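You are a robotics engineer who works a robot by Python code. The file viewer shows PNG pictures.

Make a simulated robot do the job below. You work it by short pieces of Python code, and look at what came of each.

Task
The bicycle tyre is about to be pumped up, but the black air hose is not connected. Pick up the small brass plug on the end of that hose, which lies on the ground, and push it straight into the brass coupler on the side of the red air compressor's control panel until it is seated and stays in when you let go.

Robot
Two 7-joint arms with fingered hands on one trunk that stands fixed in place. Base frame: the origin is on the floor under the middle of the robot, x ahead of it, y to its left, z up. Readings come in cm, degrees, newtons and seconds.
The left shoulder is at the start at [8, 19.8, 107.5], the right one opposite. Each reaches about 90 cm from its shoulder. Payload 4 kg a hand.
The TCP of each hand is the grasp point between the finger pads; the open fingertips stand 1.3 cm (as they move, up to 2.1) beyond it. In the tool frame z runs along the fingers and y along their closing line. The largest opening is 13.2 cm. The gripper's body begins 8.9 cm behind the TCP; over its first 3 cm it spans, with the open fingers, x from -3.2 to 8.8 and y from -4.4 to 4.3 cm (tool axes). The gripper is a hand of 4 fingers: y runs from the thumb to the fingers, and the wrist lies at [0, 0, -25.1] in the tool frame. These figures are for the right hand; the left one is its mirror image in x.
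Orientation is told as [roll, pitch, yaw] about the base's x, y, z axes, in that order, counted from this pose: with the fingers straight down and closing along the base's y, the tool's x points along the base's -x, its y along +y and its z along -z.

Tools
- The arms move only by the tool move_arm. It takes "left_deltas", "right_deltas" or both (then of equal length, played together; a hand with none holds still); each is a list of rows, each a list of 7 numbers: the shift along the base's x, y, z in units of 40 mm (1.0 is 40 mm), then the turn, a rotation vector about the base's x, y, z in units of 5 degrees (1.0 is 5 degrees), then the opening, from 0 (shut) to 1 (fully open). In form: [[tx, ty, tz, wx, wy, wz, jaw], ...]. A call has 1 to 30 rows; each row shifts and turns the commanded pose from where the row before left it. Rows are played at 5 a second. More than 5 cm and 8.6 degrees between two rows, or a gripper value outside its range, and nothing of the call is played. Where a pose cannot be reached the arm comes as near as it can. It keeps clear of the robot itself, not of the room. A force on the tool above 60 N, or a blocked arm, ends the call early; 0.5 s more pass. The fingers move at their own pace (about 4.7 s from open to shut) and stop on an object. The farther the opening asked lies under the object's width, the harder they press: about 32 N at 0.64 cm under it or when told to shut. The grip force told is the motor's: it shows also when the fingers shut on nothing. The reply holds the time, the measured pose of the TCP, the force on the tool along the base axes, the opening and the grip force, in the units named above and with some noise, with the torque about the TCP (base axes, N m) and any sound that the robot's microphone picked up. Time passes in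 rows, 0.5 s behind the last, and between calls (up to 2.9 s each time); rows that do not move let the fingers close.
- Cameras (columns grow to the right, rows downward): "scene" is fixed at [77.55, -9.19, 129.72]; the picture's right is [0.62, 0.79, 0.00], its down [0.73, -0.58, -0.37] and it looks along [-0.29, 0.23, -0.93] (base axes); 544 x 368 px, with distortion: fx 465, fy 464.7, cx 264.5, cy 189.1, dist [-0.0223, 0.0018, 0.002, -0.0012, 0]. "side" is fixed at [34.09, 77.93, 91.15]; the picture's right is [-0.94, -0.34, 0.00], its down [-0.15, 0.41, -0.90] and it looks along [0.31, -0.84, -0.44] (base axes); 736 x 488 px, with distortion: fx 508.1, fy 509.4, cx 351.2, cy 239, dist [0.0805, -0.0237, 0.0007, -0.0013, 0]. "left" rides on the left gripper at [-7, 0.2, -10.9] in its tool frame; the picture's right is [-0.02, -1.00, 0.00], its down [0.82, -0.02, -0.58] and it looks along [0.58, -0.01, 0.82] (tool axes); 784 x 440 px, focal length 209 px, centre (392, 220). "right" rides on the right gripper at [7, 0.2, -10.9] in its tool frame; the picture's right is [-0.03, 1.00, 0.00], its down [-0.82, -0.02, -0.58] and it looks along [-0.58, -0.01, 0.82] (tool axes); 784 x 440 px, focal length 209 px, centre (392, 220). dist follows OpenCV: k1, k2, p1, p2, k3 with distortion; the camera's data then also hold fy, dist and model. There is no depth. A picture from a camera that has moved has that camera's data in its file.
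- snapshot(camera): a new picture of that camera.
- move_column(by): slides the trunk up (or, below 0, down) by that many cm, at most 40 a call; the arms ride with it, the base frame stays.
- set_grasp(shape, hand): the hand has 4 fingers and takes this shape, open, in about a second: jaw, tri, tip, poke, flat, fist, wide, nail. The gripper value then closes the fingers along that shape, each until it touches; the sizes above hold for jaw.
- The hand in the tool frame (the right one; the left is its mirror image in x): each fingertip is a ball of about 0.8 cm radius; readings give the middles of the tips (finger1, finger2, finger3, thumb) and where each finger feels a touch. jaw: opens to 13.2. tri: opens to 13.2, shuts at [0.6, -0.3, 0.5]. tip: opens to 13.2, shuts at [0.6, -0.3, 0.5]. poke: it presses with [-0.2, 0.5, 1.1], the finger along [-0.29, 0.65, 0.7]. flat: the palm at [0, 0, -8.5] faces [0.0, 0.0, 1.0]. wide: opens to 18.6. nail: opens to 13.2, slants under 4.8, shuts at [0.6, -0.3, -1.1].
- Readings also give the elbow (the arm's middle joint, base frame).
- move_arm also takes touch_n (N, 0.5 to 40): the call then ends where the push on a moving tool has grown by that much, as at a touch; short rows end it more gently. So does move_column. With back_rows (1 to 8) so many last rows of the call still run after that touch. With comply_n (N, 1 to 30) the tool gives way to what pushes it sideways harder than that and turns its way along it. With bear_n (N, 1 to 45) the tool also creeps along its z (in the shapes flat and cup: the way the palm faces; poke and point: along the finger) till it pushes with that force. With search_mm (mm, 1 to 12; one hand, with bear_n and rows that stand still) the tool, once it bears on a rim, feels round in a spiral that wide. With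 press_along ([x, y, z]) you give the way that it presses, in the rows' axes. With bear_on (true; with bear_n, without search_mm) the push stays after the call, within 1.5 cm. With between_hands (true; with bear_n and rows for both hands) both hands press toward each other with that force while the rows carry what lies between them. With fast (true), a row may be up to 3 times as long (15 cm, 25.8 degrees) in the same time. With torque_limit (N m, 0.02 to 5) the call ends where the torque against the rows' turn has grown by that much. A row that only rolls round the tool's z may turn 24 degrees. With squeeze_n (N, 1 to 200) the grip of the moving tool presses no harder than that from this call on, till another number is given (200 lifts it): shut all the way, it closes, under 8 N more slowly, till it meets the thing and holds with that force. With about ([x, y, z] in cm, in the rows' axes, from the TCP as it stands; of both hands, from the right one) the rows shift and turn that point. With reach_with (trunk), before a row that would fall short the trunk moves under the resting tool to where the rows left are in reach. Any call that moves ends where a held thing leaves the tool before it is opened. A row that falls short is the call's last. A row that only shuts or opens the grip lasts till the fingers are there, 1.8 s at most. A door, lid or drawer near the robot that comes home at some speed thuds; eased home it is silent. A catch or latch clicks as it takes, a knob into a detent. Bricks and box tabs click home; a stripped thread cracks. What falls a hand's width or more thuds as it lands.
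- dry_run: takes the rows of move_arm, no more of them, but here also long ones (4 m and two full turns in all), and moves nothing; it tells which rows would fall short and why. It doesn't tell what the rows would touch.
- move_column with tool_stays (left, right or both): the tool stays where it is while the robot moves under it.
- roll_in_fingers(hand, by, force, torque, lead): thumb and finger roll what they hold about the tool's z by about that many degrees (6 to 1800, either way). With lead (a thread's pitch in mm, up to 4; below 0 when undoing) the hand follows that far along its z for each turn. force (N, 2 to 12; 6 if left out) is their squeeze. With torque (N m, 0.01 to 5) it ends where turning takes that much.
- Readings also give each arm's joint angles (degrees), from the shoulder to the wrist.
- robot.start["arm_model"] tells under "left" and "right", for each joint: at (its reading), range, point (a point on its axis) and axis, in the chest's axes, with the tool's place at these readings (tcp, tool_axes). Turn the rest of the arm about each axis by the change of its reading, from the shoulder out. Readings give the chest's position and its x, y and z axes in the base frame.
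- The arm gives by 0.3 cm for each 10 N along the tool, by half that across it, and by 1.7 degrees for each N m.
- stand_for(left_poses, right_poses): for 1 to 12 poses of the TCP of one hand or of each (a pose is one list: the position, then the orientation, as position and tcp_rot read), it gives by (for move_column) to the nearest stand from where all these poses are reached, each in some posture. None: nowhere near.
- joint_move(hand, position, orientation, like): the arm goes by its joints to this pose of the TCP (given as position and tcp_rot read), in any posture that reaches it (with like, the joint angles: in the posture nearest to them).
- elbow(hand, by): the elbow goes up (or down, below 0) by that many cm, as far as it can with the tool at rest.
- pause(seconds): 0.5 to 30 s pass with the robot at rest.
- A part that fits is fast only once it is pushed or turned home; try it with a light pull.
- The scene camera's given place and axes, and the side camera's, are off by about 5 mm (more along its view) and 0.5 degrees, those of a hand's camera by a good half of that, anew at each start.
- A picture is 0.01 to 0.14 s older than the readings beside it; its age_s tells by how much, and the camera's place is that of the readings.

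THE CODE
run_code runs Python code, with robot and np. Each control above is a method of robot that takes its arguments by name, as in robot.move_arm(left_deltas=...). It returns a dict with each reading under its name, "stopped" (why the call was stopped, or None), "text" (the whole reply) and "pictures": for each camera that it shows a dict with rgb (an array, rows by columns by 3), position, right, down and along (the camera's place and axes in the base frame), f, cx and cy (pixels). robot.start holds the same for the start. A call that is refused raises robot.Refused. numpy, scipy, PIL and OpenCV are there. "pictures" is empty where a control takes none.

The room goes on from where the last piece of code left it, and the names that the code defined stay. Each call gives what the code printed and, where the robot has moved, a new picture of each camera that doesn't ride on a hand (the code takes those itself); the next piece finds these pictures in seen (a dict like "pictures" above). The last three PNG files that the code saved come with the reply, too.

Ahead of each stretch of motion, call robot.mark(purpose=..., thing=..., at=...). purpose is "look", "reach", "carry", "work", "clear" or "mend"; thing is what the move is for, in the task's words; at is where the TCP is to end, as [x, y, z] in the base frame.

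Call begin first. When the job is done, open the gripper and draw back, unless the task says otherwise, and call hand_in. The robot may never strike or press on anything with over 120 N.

Request:
begin()

```text
The code runs in /workdir/runs/start0.
time_s: 0.0
left_position: [42.44, 17.51, 74.12]
left_tcp_rot: [0.1, 0.1, 0.0]
left_contact_force: [0.3, 0.2, -0.5]
left_ft_torque: [0.0, 0.02, 0.01]
left_width: 13.18
left_grasp_force: 0.0
left_shape: jaw
left_fingertips: [[-1.85, 7.42, 0.53], [1.77, 7.48, 0.45], [1.8, -7.37, 0.44], [-1.77, -7.37, 0.46]]
left_joint angles: [-3.8, -37.9, 95.2, 60.9, 74.2, -163.9, 167.9]
left_elbow: [13.85, 19.23, 88.16]
right_position: [37.46, -10.44, 73.45]
right_tcp_rot: [0.1, 0.0, 0.0]
right_contact_force: [0.3, 0.8, 0.3]
right_ft_torque: [-0.01, 0.0, -0.02]
right_width: 13.19
right_grasp_force: 0.0
right_shape: jaw
right_fingertips: [[1.83, 7.34, 0.49], [-1.77, 7.44, 0.47], [-1.87, -7.38, 0.49], [1.77, -7.37, 0.53]]
right_joint angles: [-17.7, -48.4, 95.1, 71.4, 105.8, 163.9, 33.6]
right_elbow: [9.94, -19.15, 87.4]
trunk travel left (down, up): [-48.4, 35.6]
chest position: [0.11, -0.03, 107.61]
chest axes: [[1.0, -0.0002, -0.0012], [0.0002, 1.0, -0.0001], [0.0012, 0.0001, 1.0]]
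at 0 s; pictures: scene, side
```

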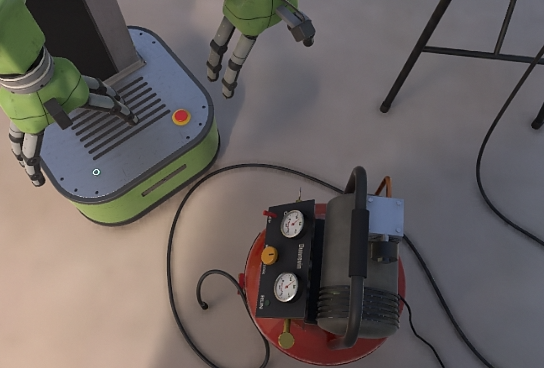

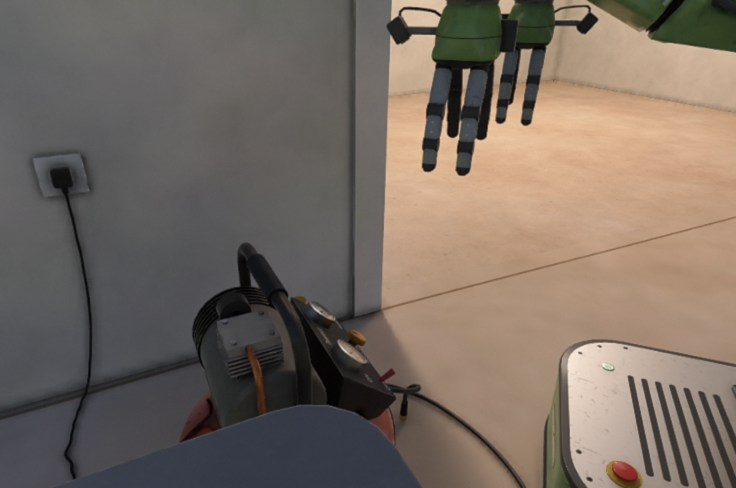

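```python
from PIL import Image
import cv2
print(robot.start.keys())
print(robot.start['arm_model'])
P={}
for c in ['scene','side','left','right']:
    r=robot.snapshot(camera=c)
    P[c]=r['pictures'][c]
    print(c,{k:v for k,v in P[c].items() if k!='rgb'})
def save(img,name,scale=1,box=None):
    im=Image.fromarray(np.asarray(img).astype(np.uint8))
    if box: im=im.crop(box)
    im=im.resize((int(im.width*scale),int(im.height*scale)),Image.BICUBIC)
    im.save(name)
save(P['scene']['rgb'],'scene.png',5,(150,140,420,368))
save(P['left']['rgb'],'left.png',2)
save(P['right']['rgb'],'right.png',2)
```

```text
dict_keys(['stopped', 'text', 'time_s', 'left_position', 'left_tcp_rot', 'left_contact_force', 'left_ft_torque', 'left_width', 'left_grasp_force', 'left_shape', 'left_fingertips', 'left_joint angles', 'left_elbow', 'right_position', 'right_tcp_rot', 'right_contact_force', 'right_ft_torque', 'right_width', 'right_grasp_force', 'right_shape', 'right_fingertips', 'right_joint angles', 'right_elbow', 'trunk travel left (down, up)', 'chest position', 'chest axes', 'pictures', 'arm_model'])
{'left': {'at': [-3.77, -37.9, 95.16, 60.87, 74.18, -163.88, 167.94], 'range': [[-107.0, 107.0], [-66.0, 124.0], [-26.0, 95.0], [2.0, 147.0], [-164.0, 164.0], [-164.0, 164.0], [-172.0, 172.0]], 'point': [[7.86, 19.74, 10.03], [7.87, 19.74, 0.02], [-2.4, 20.42, -13.24], [13.64, 19.37, -19.27], [23.93, 18.69, -17.83], [42.17, 17.48, -8.03], [42.19, 17.49, -15.03]], 'axis': [[-0.0012, -0.0001, 1.0], [-0.0657, -0.9978, -0.0002], [-0.0657, -0.9978, -0.0002], [-0.0657, -0.9978, -0.0002], [-0.8794, 0.058, -0.4726], [-0.8482, -0.1808, 0.4978], [-0.0028, -0.0001, 1.0]], 'slides': [False, False, False, False, False, False, False], 'tcp': [42.24, 17.49, -33.16], 'tool_axes': [[-1.0, 0.0003, -0.0028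], [0.0003, 1.0, 0.0001], [0.0028, 0.0001, -1.0]]}, 'right': {'at': [-17.71, -48.4, 95.14, 71.4, 105.84, 163.87, 33.57], 'range': [[-107.0, 107.0], [-66.0, 124.0], [-26.0, 95.0], [2.0, 147.0], [-164.0, 164.0], [-164.0, 164.0], [-172.0, 172.0]], 'point': [[7.86, -19.77, 10.03], [7.87, -19.76, 0.02], [-4.08, -23.58, -11.14], [9.94, -19.11, -20.01], [19.75, -15.97, -18.57], [37.17, -10.41, -8.77], [37.19, -10.4, -15.77]], 'axis': [[0.0012, 0.0001, -1.0], [0.3043, -0.9526, 0.0003], [0.3043, -0.9526, 0.0003], [0.3043, -0.9526, 0.0003], [0.8394, 0.2683, 0.4726], [0.7231, 0.4789, -0.4978], [0.0026, 0.0009, -1.0]], 'slides': [False, False, False, False, False, False, False], 'tcp': [37.24, -10.39, -33.9], 'tool_axes': [[-1.0, 0.0005, -0.0026], [0.0005, 1.0, 0.0009], [0.0026, 0.0009, -1.0]]}}
scene {'position': array([ 77.55,  -9.19, 129.72]), 'right': array([0.6195, 0.785 , 0.    ]), 'down': array([ 0.7292, -0.5755, -0.3701]), 'along': array([-0.2906,  0.2293, -0.929 ]), 'f': 465.0, 'cx': 264.5, 'cy': 189.1, 'fy': 464.7, 'dist': array([-0.0223,  0.0018,  0.002 , -0.0012,  0.    ]), 'model': 'radial', 'age_s': 0.095}
side {'position': array([34.09, 77.93, 91.15]), 'right': array([-0.9389, -0.3443,  0.    ]), 'down': array([-0.1512,  0.4123, -0.8984]), 'along': array([ 0.3093, -0.8435, -0.4391]), 'f': 508.1, 'cx': 351.2, 'cy': 239.0, 'fy': 509.4, 'dist': array([ 0.0805, -0.0237,  0.0007, -0.0013,  0.    ]), 'model': 'radial', 'age_s': 0.077}
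left {'position': array([49.36, 17.67, 85.08]), 'right': array([ 0.0246, -0.9997,  0.001 ]), 'down': array([-0.8165, -0.0195,  0.577 ]), 'along': array([-0.5768, -0.015 , -0.8168]), 'f': 209.1, 'cx': 392.0, 'cy': 220.0, 'age_s': 0.037}
right {'position': array([ 30.45, -10.28,  84.27]), 'right': array([2.650e-02, 9.997e-01, 1.000e-04]), 'down': array([ 0.8152, -0.0217,  0.5788]), 'along': array([ 0.5787, -0.0152, -0.8155]), 'f': 209.1, 'cx': 392.0, 'cy': 220.0, 'age_s': 0.033}
at 0 s; pictures: scene.png, left.png, right.png
```

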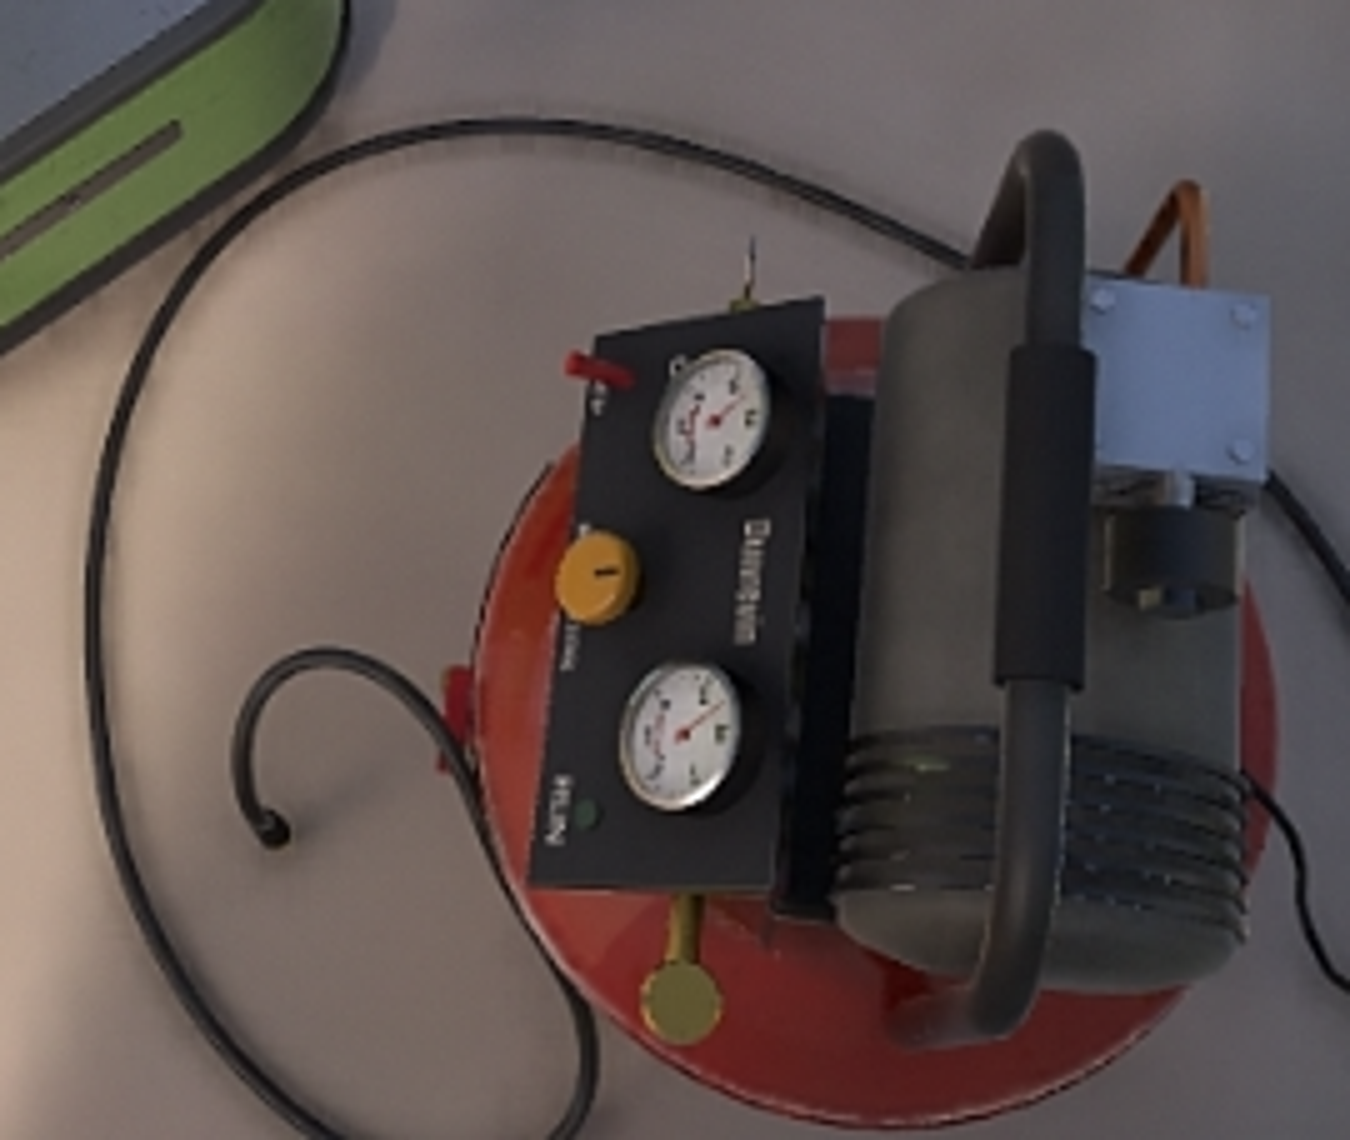

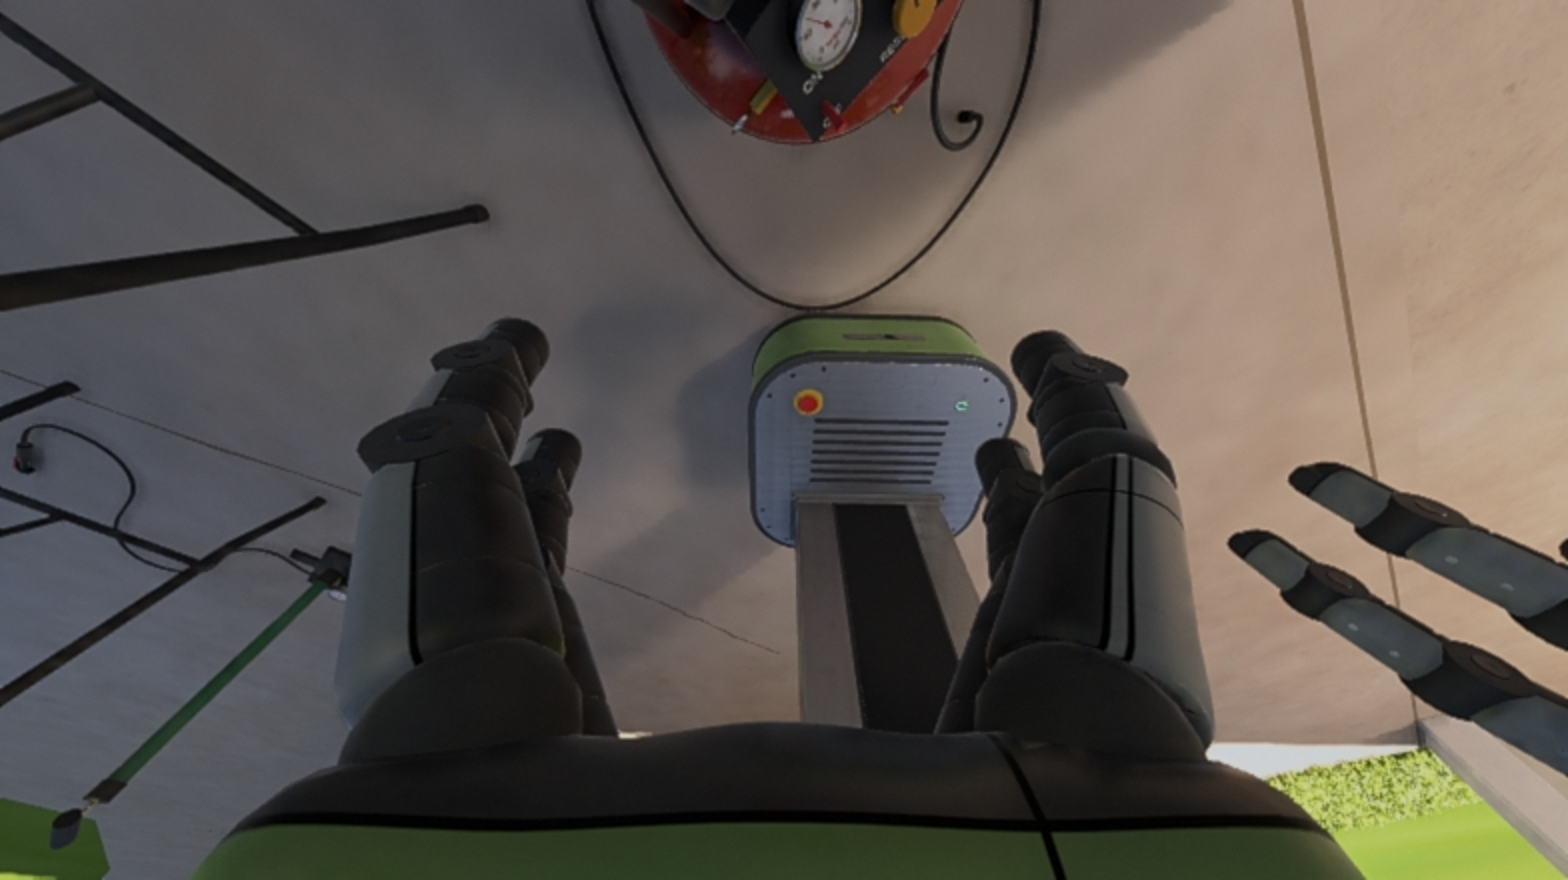

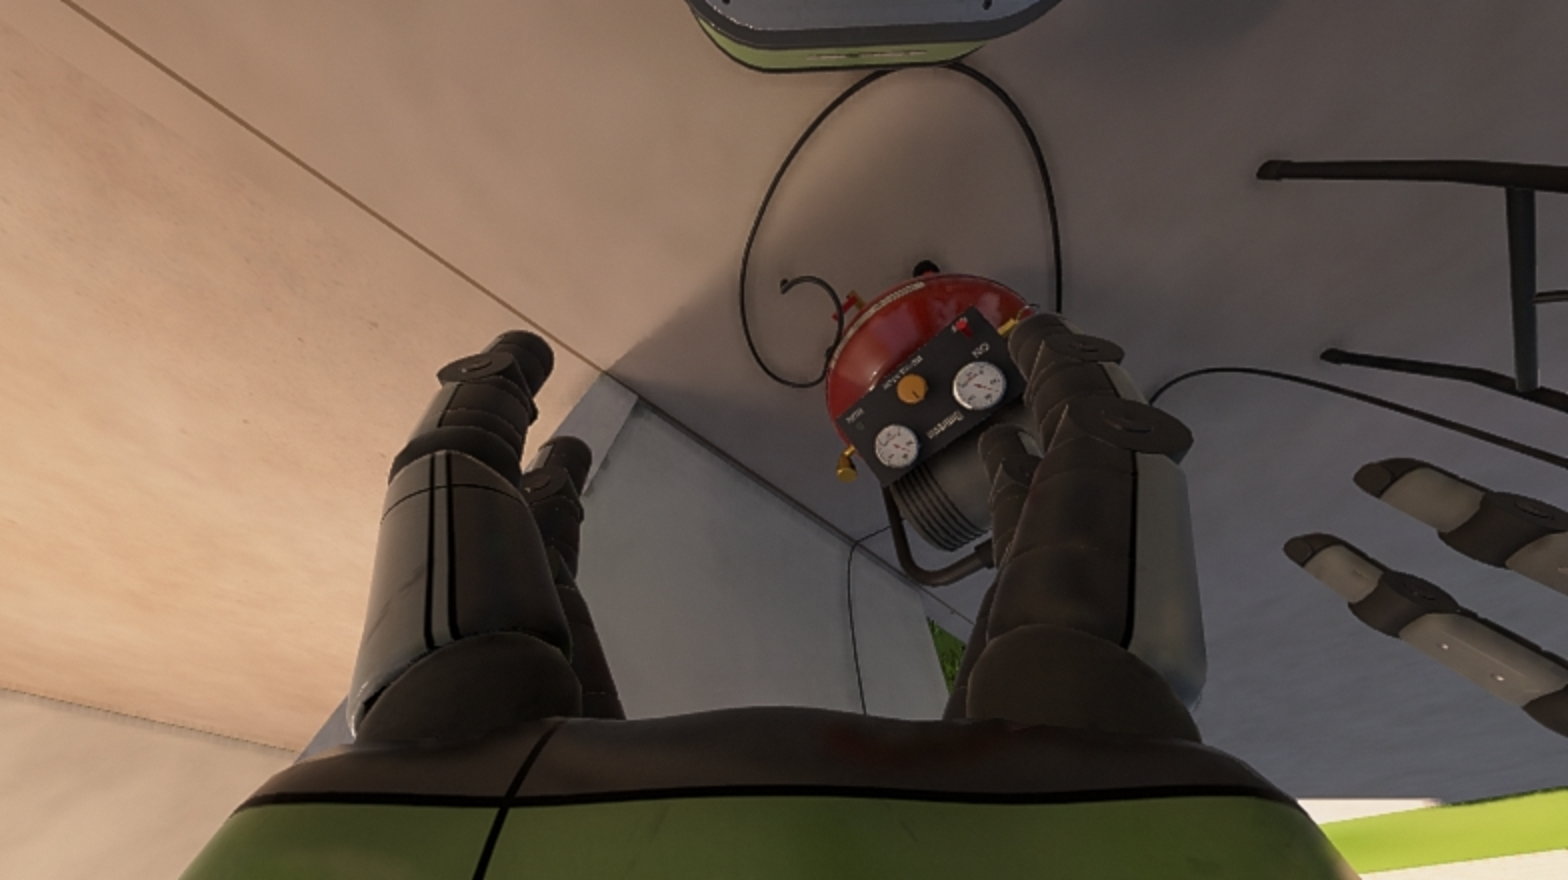

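```python
def avg(c,n=8):
    ims=[];p=None
    for i in range(n):
        p=robot.snapshot(camera=c)['pictures'][c]; ims.append(p['rgb'].astype(float))
    p=dict(p); p['rgb']=np.mean(ims,0); return p
P0={c:avg(c) for c in ['scene','side','left','right']}
def gam(img,g=0.6): return 255*(np.clip(img,0,255)/255.)**g
def crop(img,box,s,g=0.65):
    im=Image.fromarray(gam(img,g).astype(np.uint8)).crop(box)
    return im.resize((int(im.width*s),int(im.height*s)),Image.BICUBIC)
def tile(ims,name):
    W=sum(i.width for i in ims);H=max(i.height for i in ims)
    o=Image.new('RGB',(W,H));x=0
    for i in ims: o.paste(i,(x,0));x+=i.width
    o.save(name)
crop(P0['side']['rgb'],(270,270,470,450),7).save('a.png')
crop(P0['right']['rgb'],(360,110,540,260),8).save('b.png')
tile([crop(P0['scene']['rgb'],(180,255,260,335),10),crop(P0['left']['rgb'],(440,10,520,90),10)],'c.png')
```

```text
at 0 s; pictures: a.png, b.png, c.png
```

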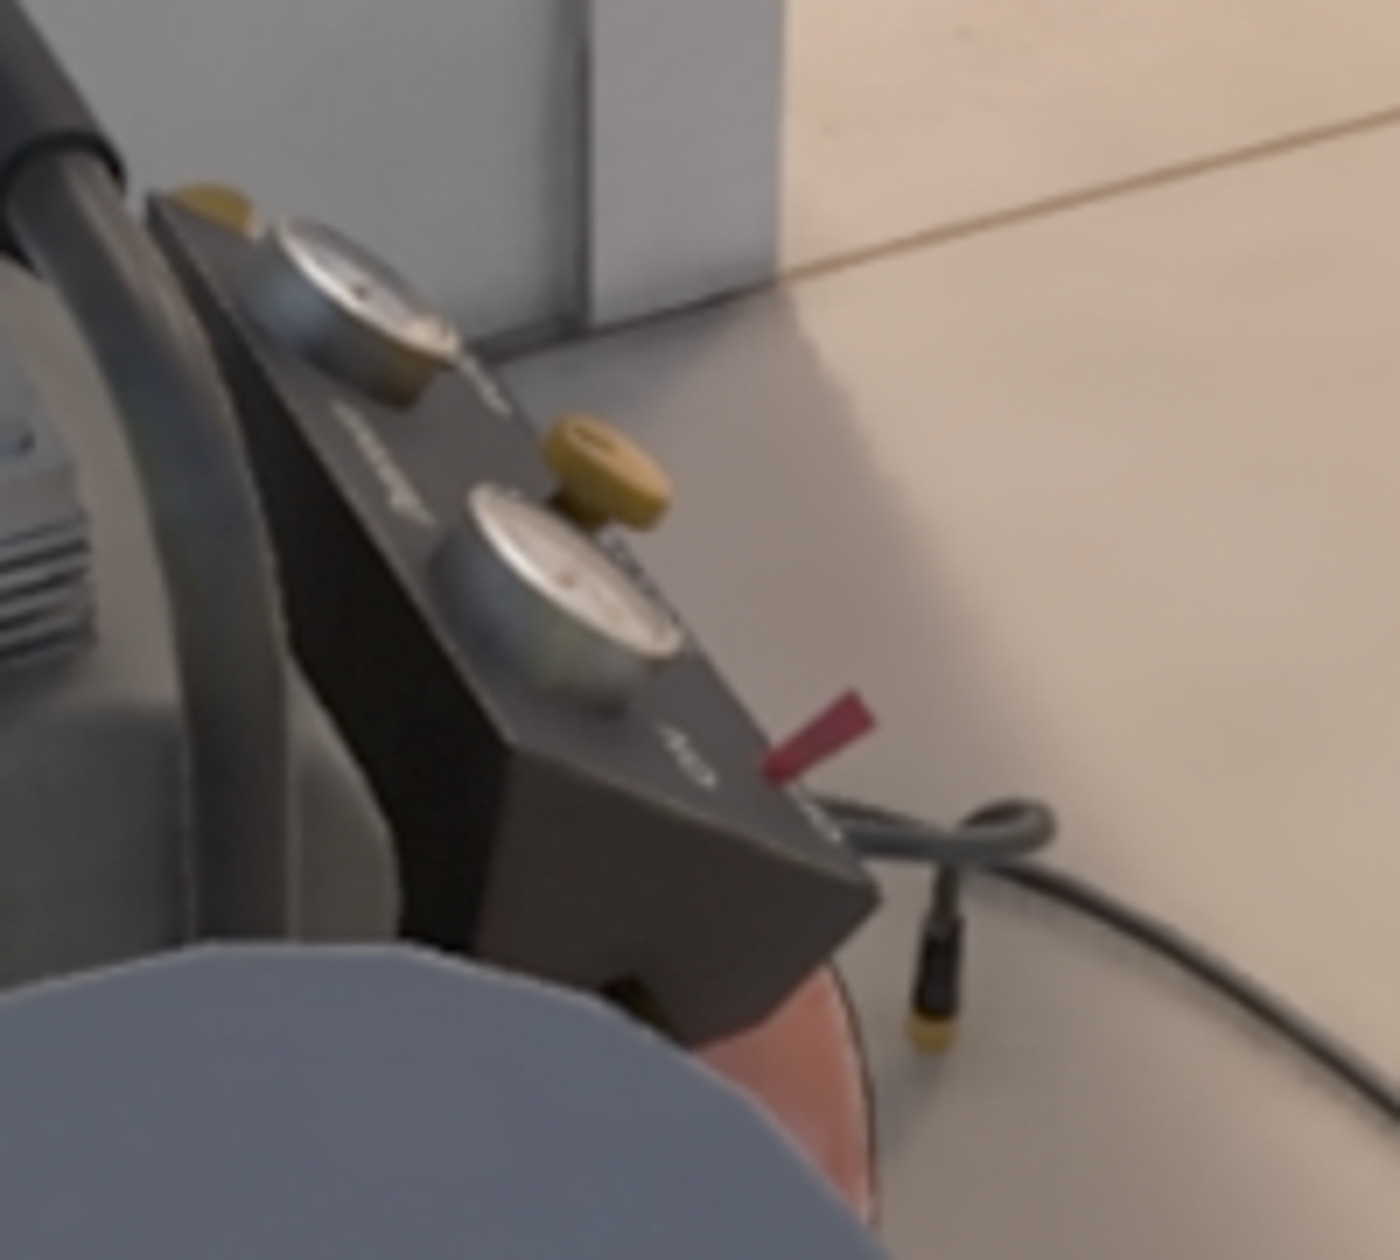

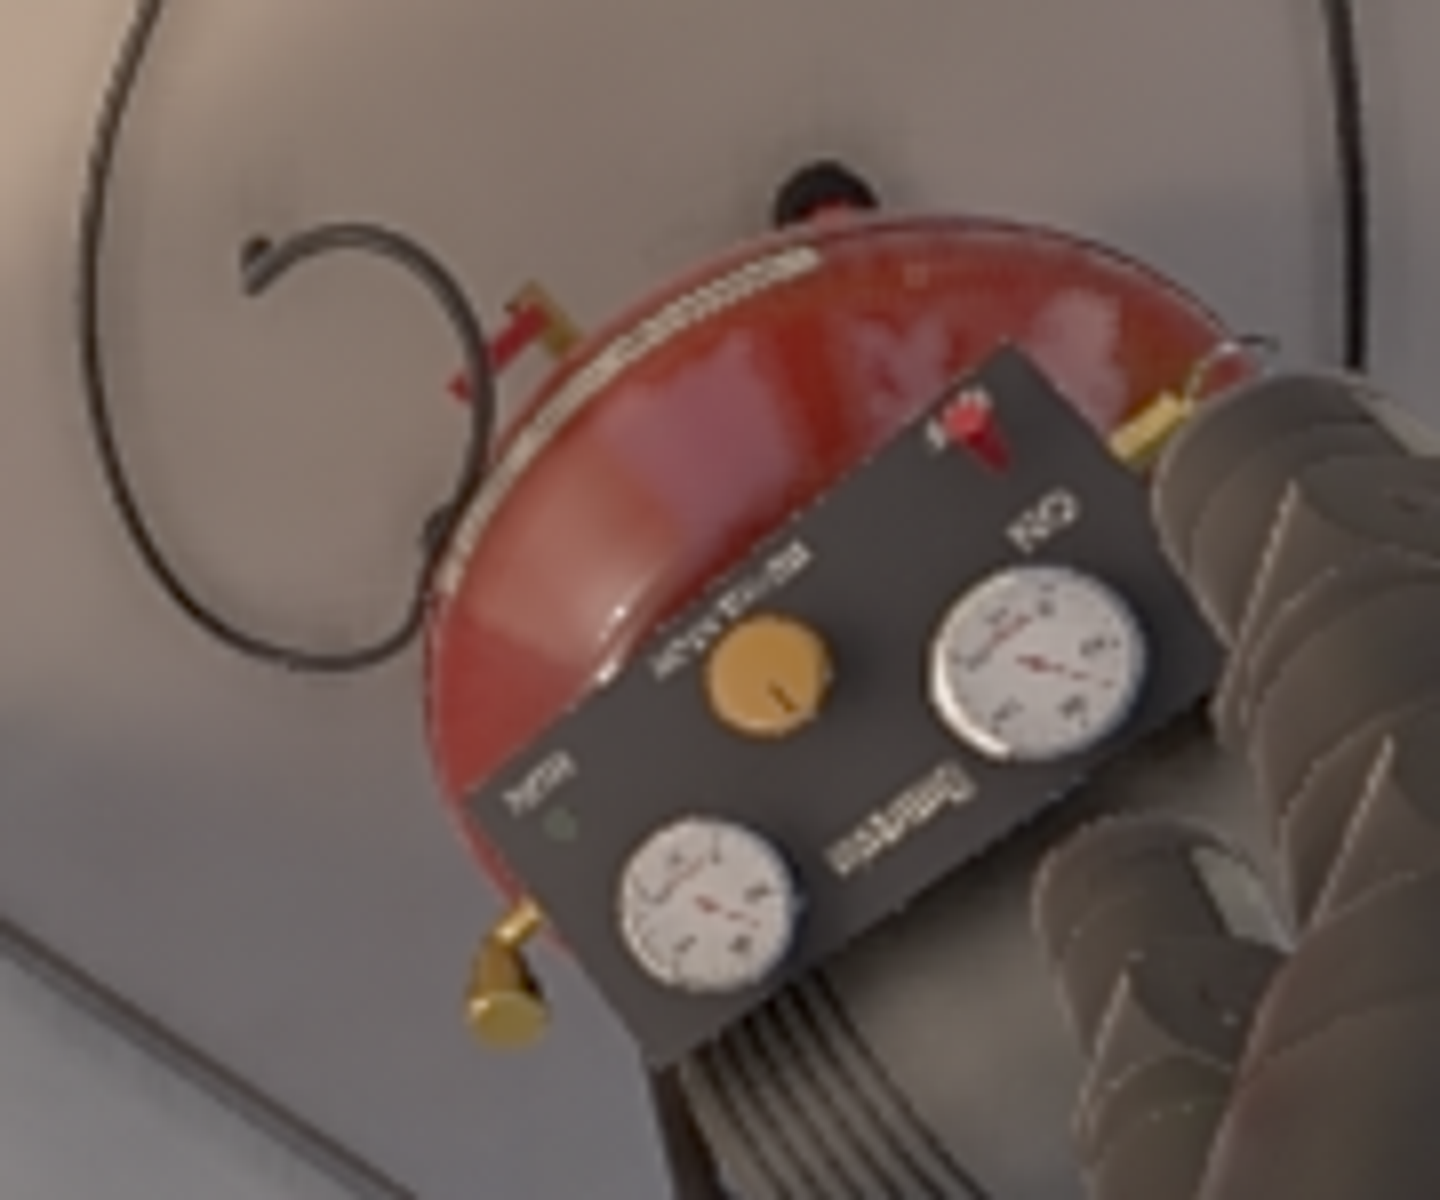

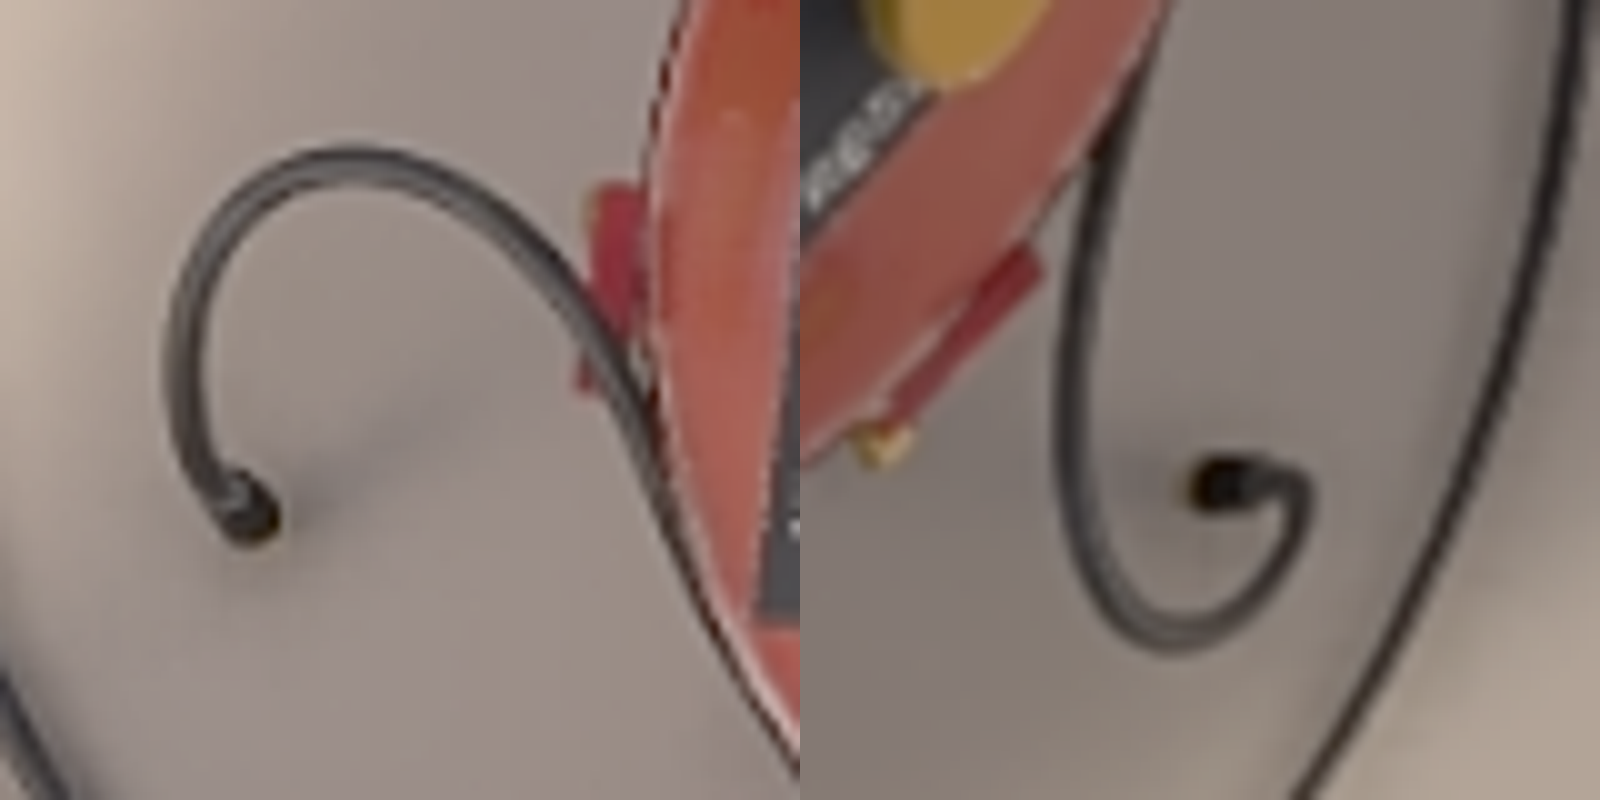

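```python
def ray(p,u,v):
    fx=p['f'];fy=p.get('fy',fx)
    if 'dist' in p:
        K=np.array([[fx,0,p['cx']],[0,fy,p['cy']],[0,0,1]])
        x,y=cv2.undistortPoints(np.array([[[u,v]]],float),K,np.array(p['dist'],float))[0,0]
    else: x=(u-p['cx'])/fx;y=(v-p['cy'])/fy
    d=x*np.array(p['right'])+y*np.array(p['down'])+np.array(p['along'])
    return np.array(p['position'],float),d/np.linalg.norm(d)
def proj(p,X):
    X=np.atleast_2d(np.array(X,float))-p['position']
    c=np.stack([X@p['right'],X@p['down'],X@p['along']],1)
    fx=p['f'];fy=p.get('fy',fx)
    K=np.array([[fx,0,p['cx']],[0,fy,p['cy']],[0,0,1]])
    uv,_=cv2.projectPoints(c,np.zeros(3),np.zeros(3),K,np.array(p.get('dist',np.zeros(5)),float))
    return uv[:,0,:].squeeze()
def tri(obs,verbose=True):
    A=np.zeros((3,3));b=np.zeros(3)
    for p,u,v in obs:
        o,d=ray(p,u,v);M=np.eye(3)-np.outer(d,d);A+=M;b+=M@o
    X=np.linalg.solve(A,b)
    if verbose: print(X.round(2),[ (proj(p,X)-[u,v]).round(1).tolist() for p,u,v in obs])
    return X
def onz(p,u,v,z):
    o,d=ray(p,u,v);return o+d*(z-o[2])/d[2]
S,D,L,R=P0['scene'],P0['side'],P0['left'],P0['right']
def sc(x,y): return (S,150+x/5-.5,140+y/5-.5)
def sc2(x,y): return (S,180+x/10-.5,255+y/10-.5)
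def sd(x,y): return (D,270+x/7-.5,270+y/7-.5)
def rr(x,y): return (R,360+x/8-.5,110+y/8-.5)
def ll(x,y): return (L,440+(x-800)/10-.5,10+y/10-.5)
print('coupler top');tri([sc(681,1002),rr(506,1018),sd(210,200)])
print('knob');tri([sc(593,577),rr(768,678),sd(612,455)])
print('gauge1');tri([sc(683,735),rr(706,905),sd(362,290)])
print('gauge2');tri([sc(714,421),rr(1034,662),sd(568,578),(L,826/2-.5,24/2-.5)])
print('plug brass');tri([sc2(252,518),rr(260,252),sd(932,1030),ll(1207,487)])
print('sleeve top');tri([sc2(238,500),rr(254,265),sd(942,922),ll(1245,482)])
print('panel corners')
tri([sc(823,296),sd(513,742)]);tri([sc(596,338),sd(880,885),rr(1010,340)])
tri([sc(773,888),sd(152,195),rr(655,1070)]);tri([sc(528,884),rr(462,800)])
print('coupler stem at panel');tri([sc(686,895),rr(535,905)])
print('elbow',[onz(*rr(497,950),z) for z in (26,28,30,32)])
print('handle top');tri([sc(1050,347),(D,274,294)]);
print('hose on floor',[onz(S,u,v,0.5).round(1) for u,v in [(168,260),(180,210),(215,172),(255,164),(300,175),(340,192),(175,310),(195,350),(215,367),(262,367),(268,350)]])
print('base front',[onz(R,u/2,v/2,0).round(1) for u,v in [(770,70),(940,65)]])
print('wall',[onz(R,u/2,v/2,0).round(1) for u,v in [(607,372),(640,400),(900,572)]])
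```

```text
coupler top
[74.66 -1.93 33.31] [[-1.6, -2.5], [-1.1, 3.1], [0.5, 3.5]]
knob
[59.14  6.   33.82] [[-1.1, -2.5], [-1.6, 3.3], [1.0, 3.1]]
gauge1
[66.94  4.43 36.15] [[-1.1, -2.3], [-1.3, 2.9], [0.7, 3.0]]
gauge2
[57.57 13.97 36.11] [[-0.3, -2.6], [-1.2, 3.6], [0.4, 4.0], [2.3, 2.0]]
plug brass
[ 53.53 -11.1   -0.19] [[-0.1, -1.5], [-0.6, 2.6], [1.0, 2.5], [0.7, 1.0]]
sleeve top
[ 53.41 -11.17   4.02] [[-1.1, -2.1], [-0.0, 3.8], [0.9, 4.1], [1.8, 1.3]]
panel corners
[56.76 20.4  37.47] [[-0.8, -0.4], [-1.2, 0.1]]
[49.45 13.69 29.13] [[-1.8, -2.5], [1.7, 3.5], [-1.7, 4.3]]
[73.84  3.27 37.05] [[-1.1, -2.0], [0.2, 2.6], [-0.9, 2.3]]
[67.2  -3.32 26.93] [[0.9, -1.0], [-0.9, 0.1]]
coupler stem at panel
[71.9   0.73 27.78] [[-2.0, 2.0], [1.8, -0.1]]
elbow [array([75.63238924, -1.04824664, 26.        ]), array([74.08159504, -1.36510792, 28.        ]), array([72.53080083, -1.6819692 , 30.        ]), array([70.98000662, -1.99883047, 32.        ])]
handle top
[66.67 21.49 50.74] [[1.3, 0.5], [1.8, -0.1]]
hose on floor [array([ 37.2, -12. ,   0.5]), array([26.9, -0.9,  0.5]), array([23.4, 14.4,  0.5]), array([28.8, 25.5,  0.5]), array([40.2, 34. ,  0.5]), array([51.8, 39.8,  0.5]), array([ 49.8, -18.2,   0.5]), array([ 61.6, -19.9,   0.5]), array([ 68.2, -18.2,   0.5]), array([75.8, -8.6,  0.5]), array([73.5, -4.8,  0.5])]
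base front [array([ 21.3, -12.2,   0. ]), array([21.5, 13.5,  0. ])]
wall [array([ 70.7, -50.6,   0. ]), array([ 78. , -44.9,   0. ]), array([142.8,  23.7,   0. ])]
at 0 s; pictures: none, as the robot has not moved
```

```python
from scipy.spatial.transform import Rotation as Rot
from PIL import ImageDraw
R0=np.diag([-1.,1,-1])
def Rtool(rpy): return Rot.from_euler('xyz',rpy,degrees=True).as_matrix()@R0
def rpy_of(Rm): return Rot.from_matrix(Rm@R0.T).as_euler('xyz',degrees=True)
st=robot.start
def tips(st,h): return np.array(st[h+'_position'])+np.array(st[h+'_fingertips'])@Rtool(st[h+'_tcp_rot']).T
TL,TR=tips(st,'left'),tips(st,'right')
print(TL,TR)
def ov(p,box,s,pts,rad=None,g=0.65,col='red'):
    im=crop(p['rgb'],box,s,g);d=ImageDraw.Draw(im)
    for i,X in enumerate(pts):
        u,v=proj(p,X);x=(u+.5-box[0])*s;y=(v+.5-box[1])*s
        d.ellipse([x-2,y-2,x+2,y+2],fill=col)
        if rad:
            r=rad*p['f']/((np.array(X)-p['position'])@p['along'])*s
            if r>0:d.ellipse([x-r,y-r,x+r,y+r],outline=col)
        d.text((x+4,y),str(i),fill='yellow')
    return im
A=np.vstack([TL,TR])
ov(S,(0,40,330,200),5,A,0.8).save('a.png')
ov(D,(400,90,560,190),9,A,0.8).save('b.png')
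im1=ov(R,(200,140,784,300),3,A,0.8);im2=ov(L,(200,140,784,300),3,A,0.8)
o=Image.new('RGB',(im1.width,im1.height*2));o.paste(im1,(0,0));o.paste(im2,(0,im1.height));o.save('c.png')
```

```text
[[44.28909476 24.93091372 73.59972307]
 [40.66924008 24.99077401 73.68614564]
 [40.63921235 10.14077917 73.67027988]
 [44.209172   10.14081408 73.64404912]] [[ 35.63        -3.09915597  72.97281146]
 [ 39.23        -2.99919103  72.99298596]
 [ 39.33       -17.81913355  72.94712022]
 [ 35.69       -17.80906375  72.90713774]]
at 0 s; pictures: a.png, b.png, c.png
```

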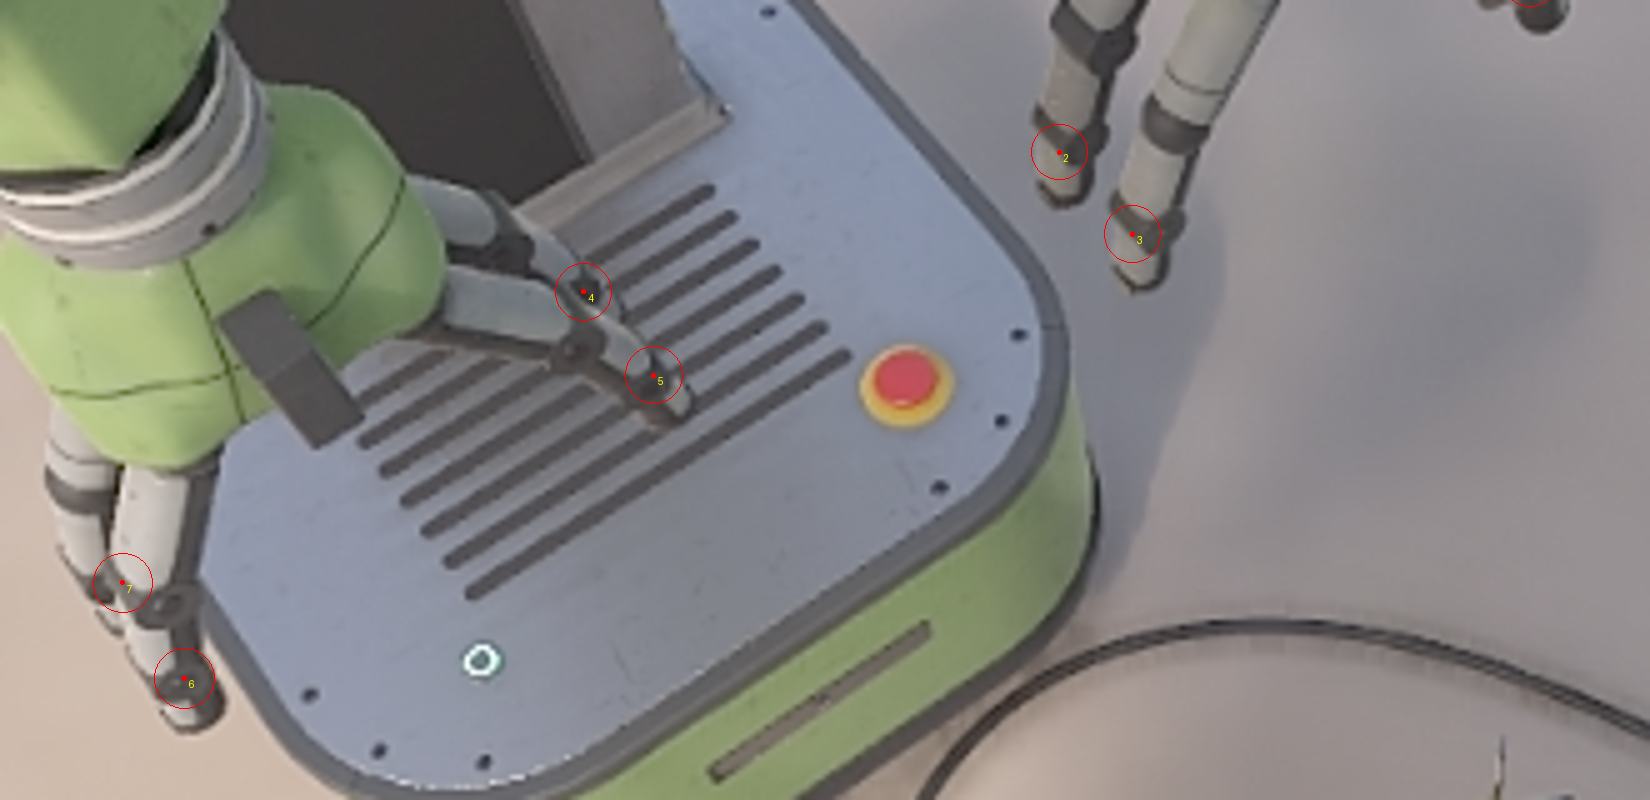

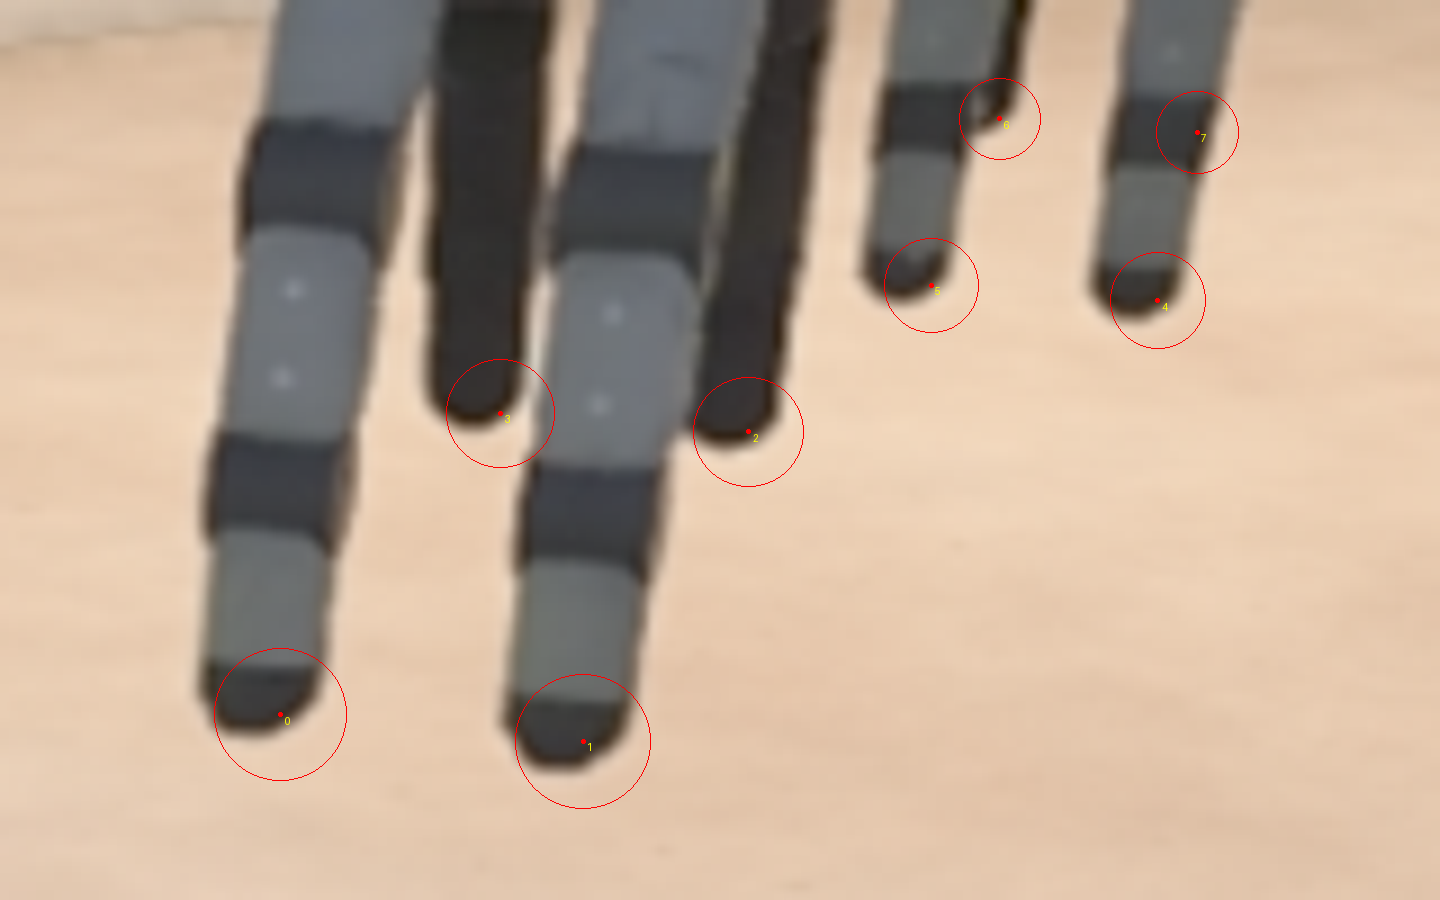

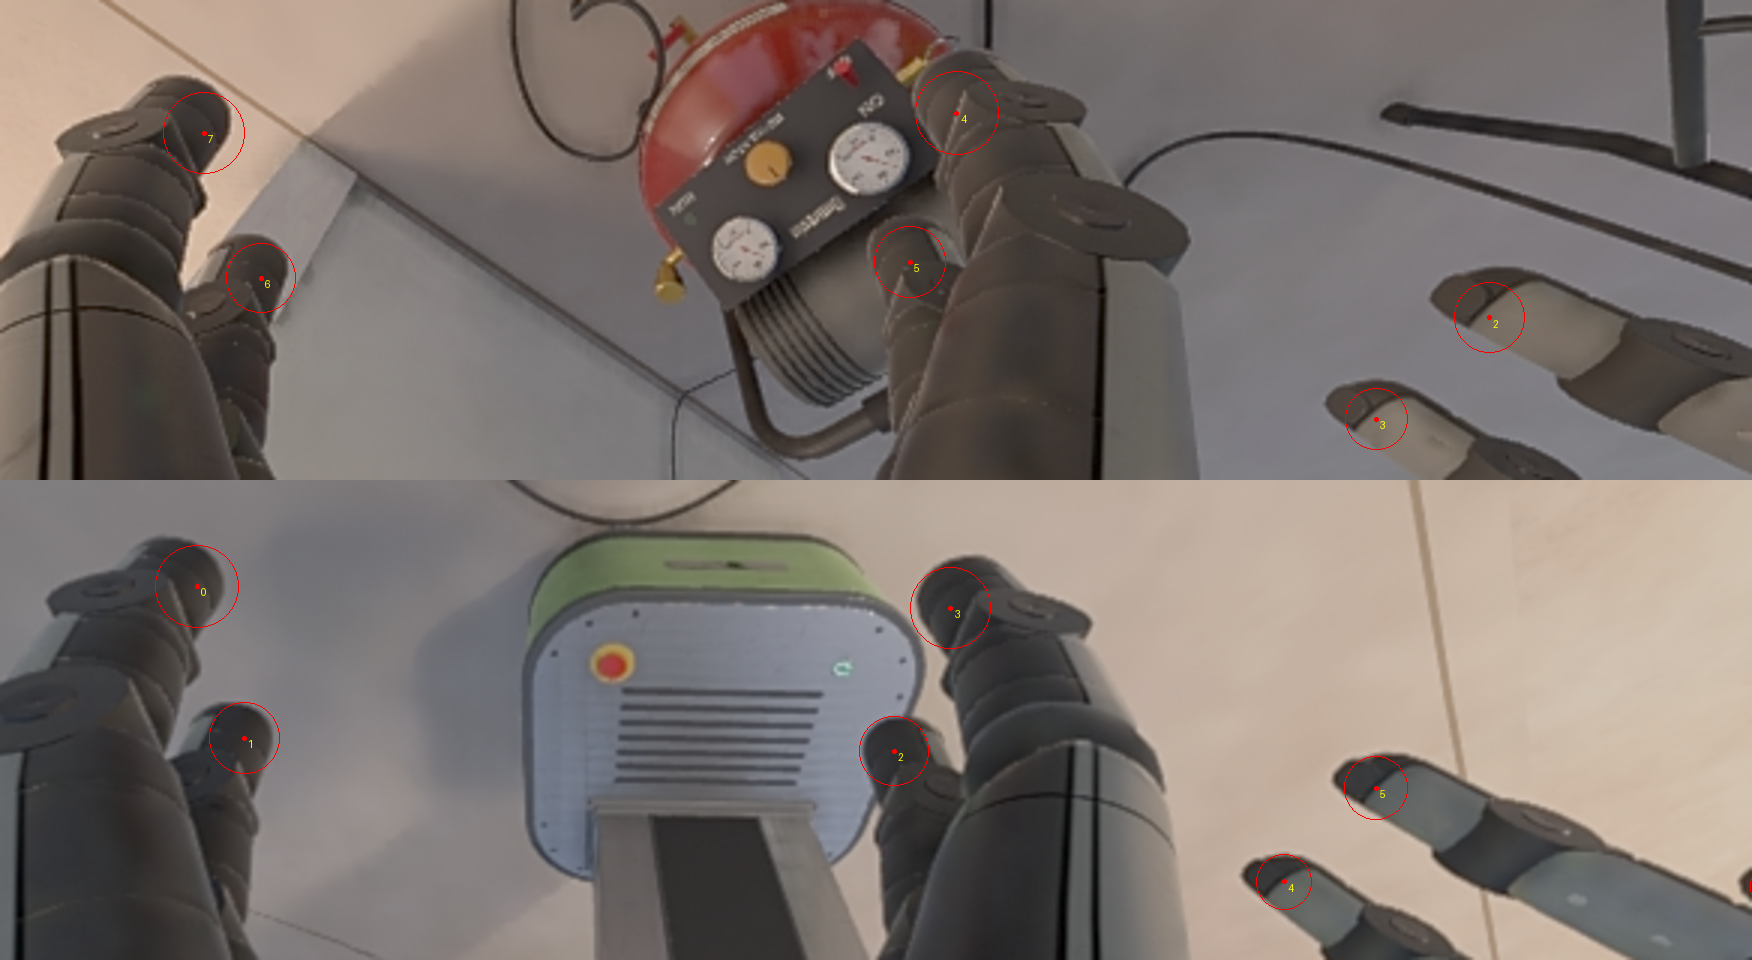

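```python
crop(L['rgb'],(365,150,515,280),9).save('a.png')
crop(D['rgb'],(540,325,736,488),7).save('b.png')
crop(R['rgb'],(330,0,540,60),8).save('c.png')
```

```text
at 0 s; pictures: a.png, b.png, c.png
```

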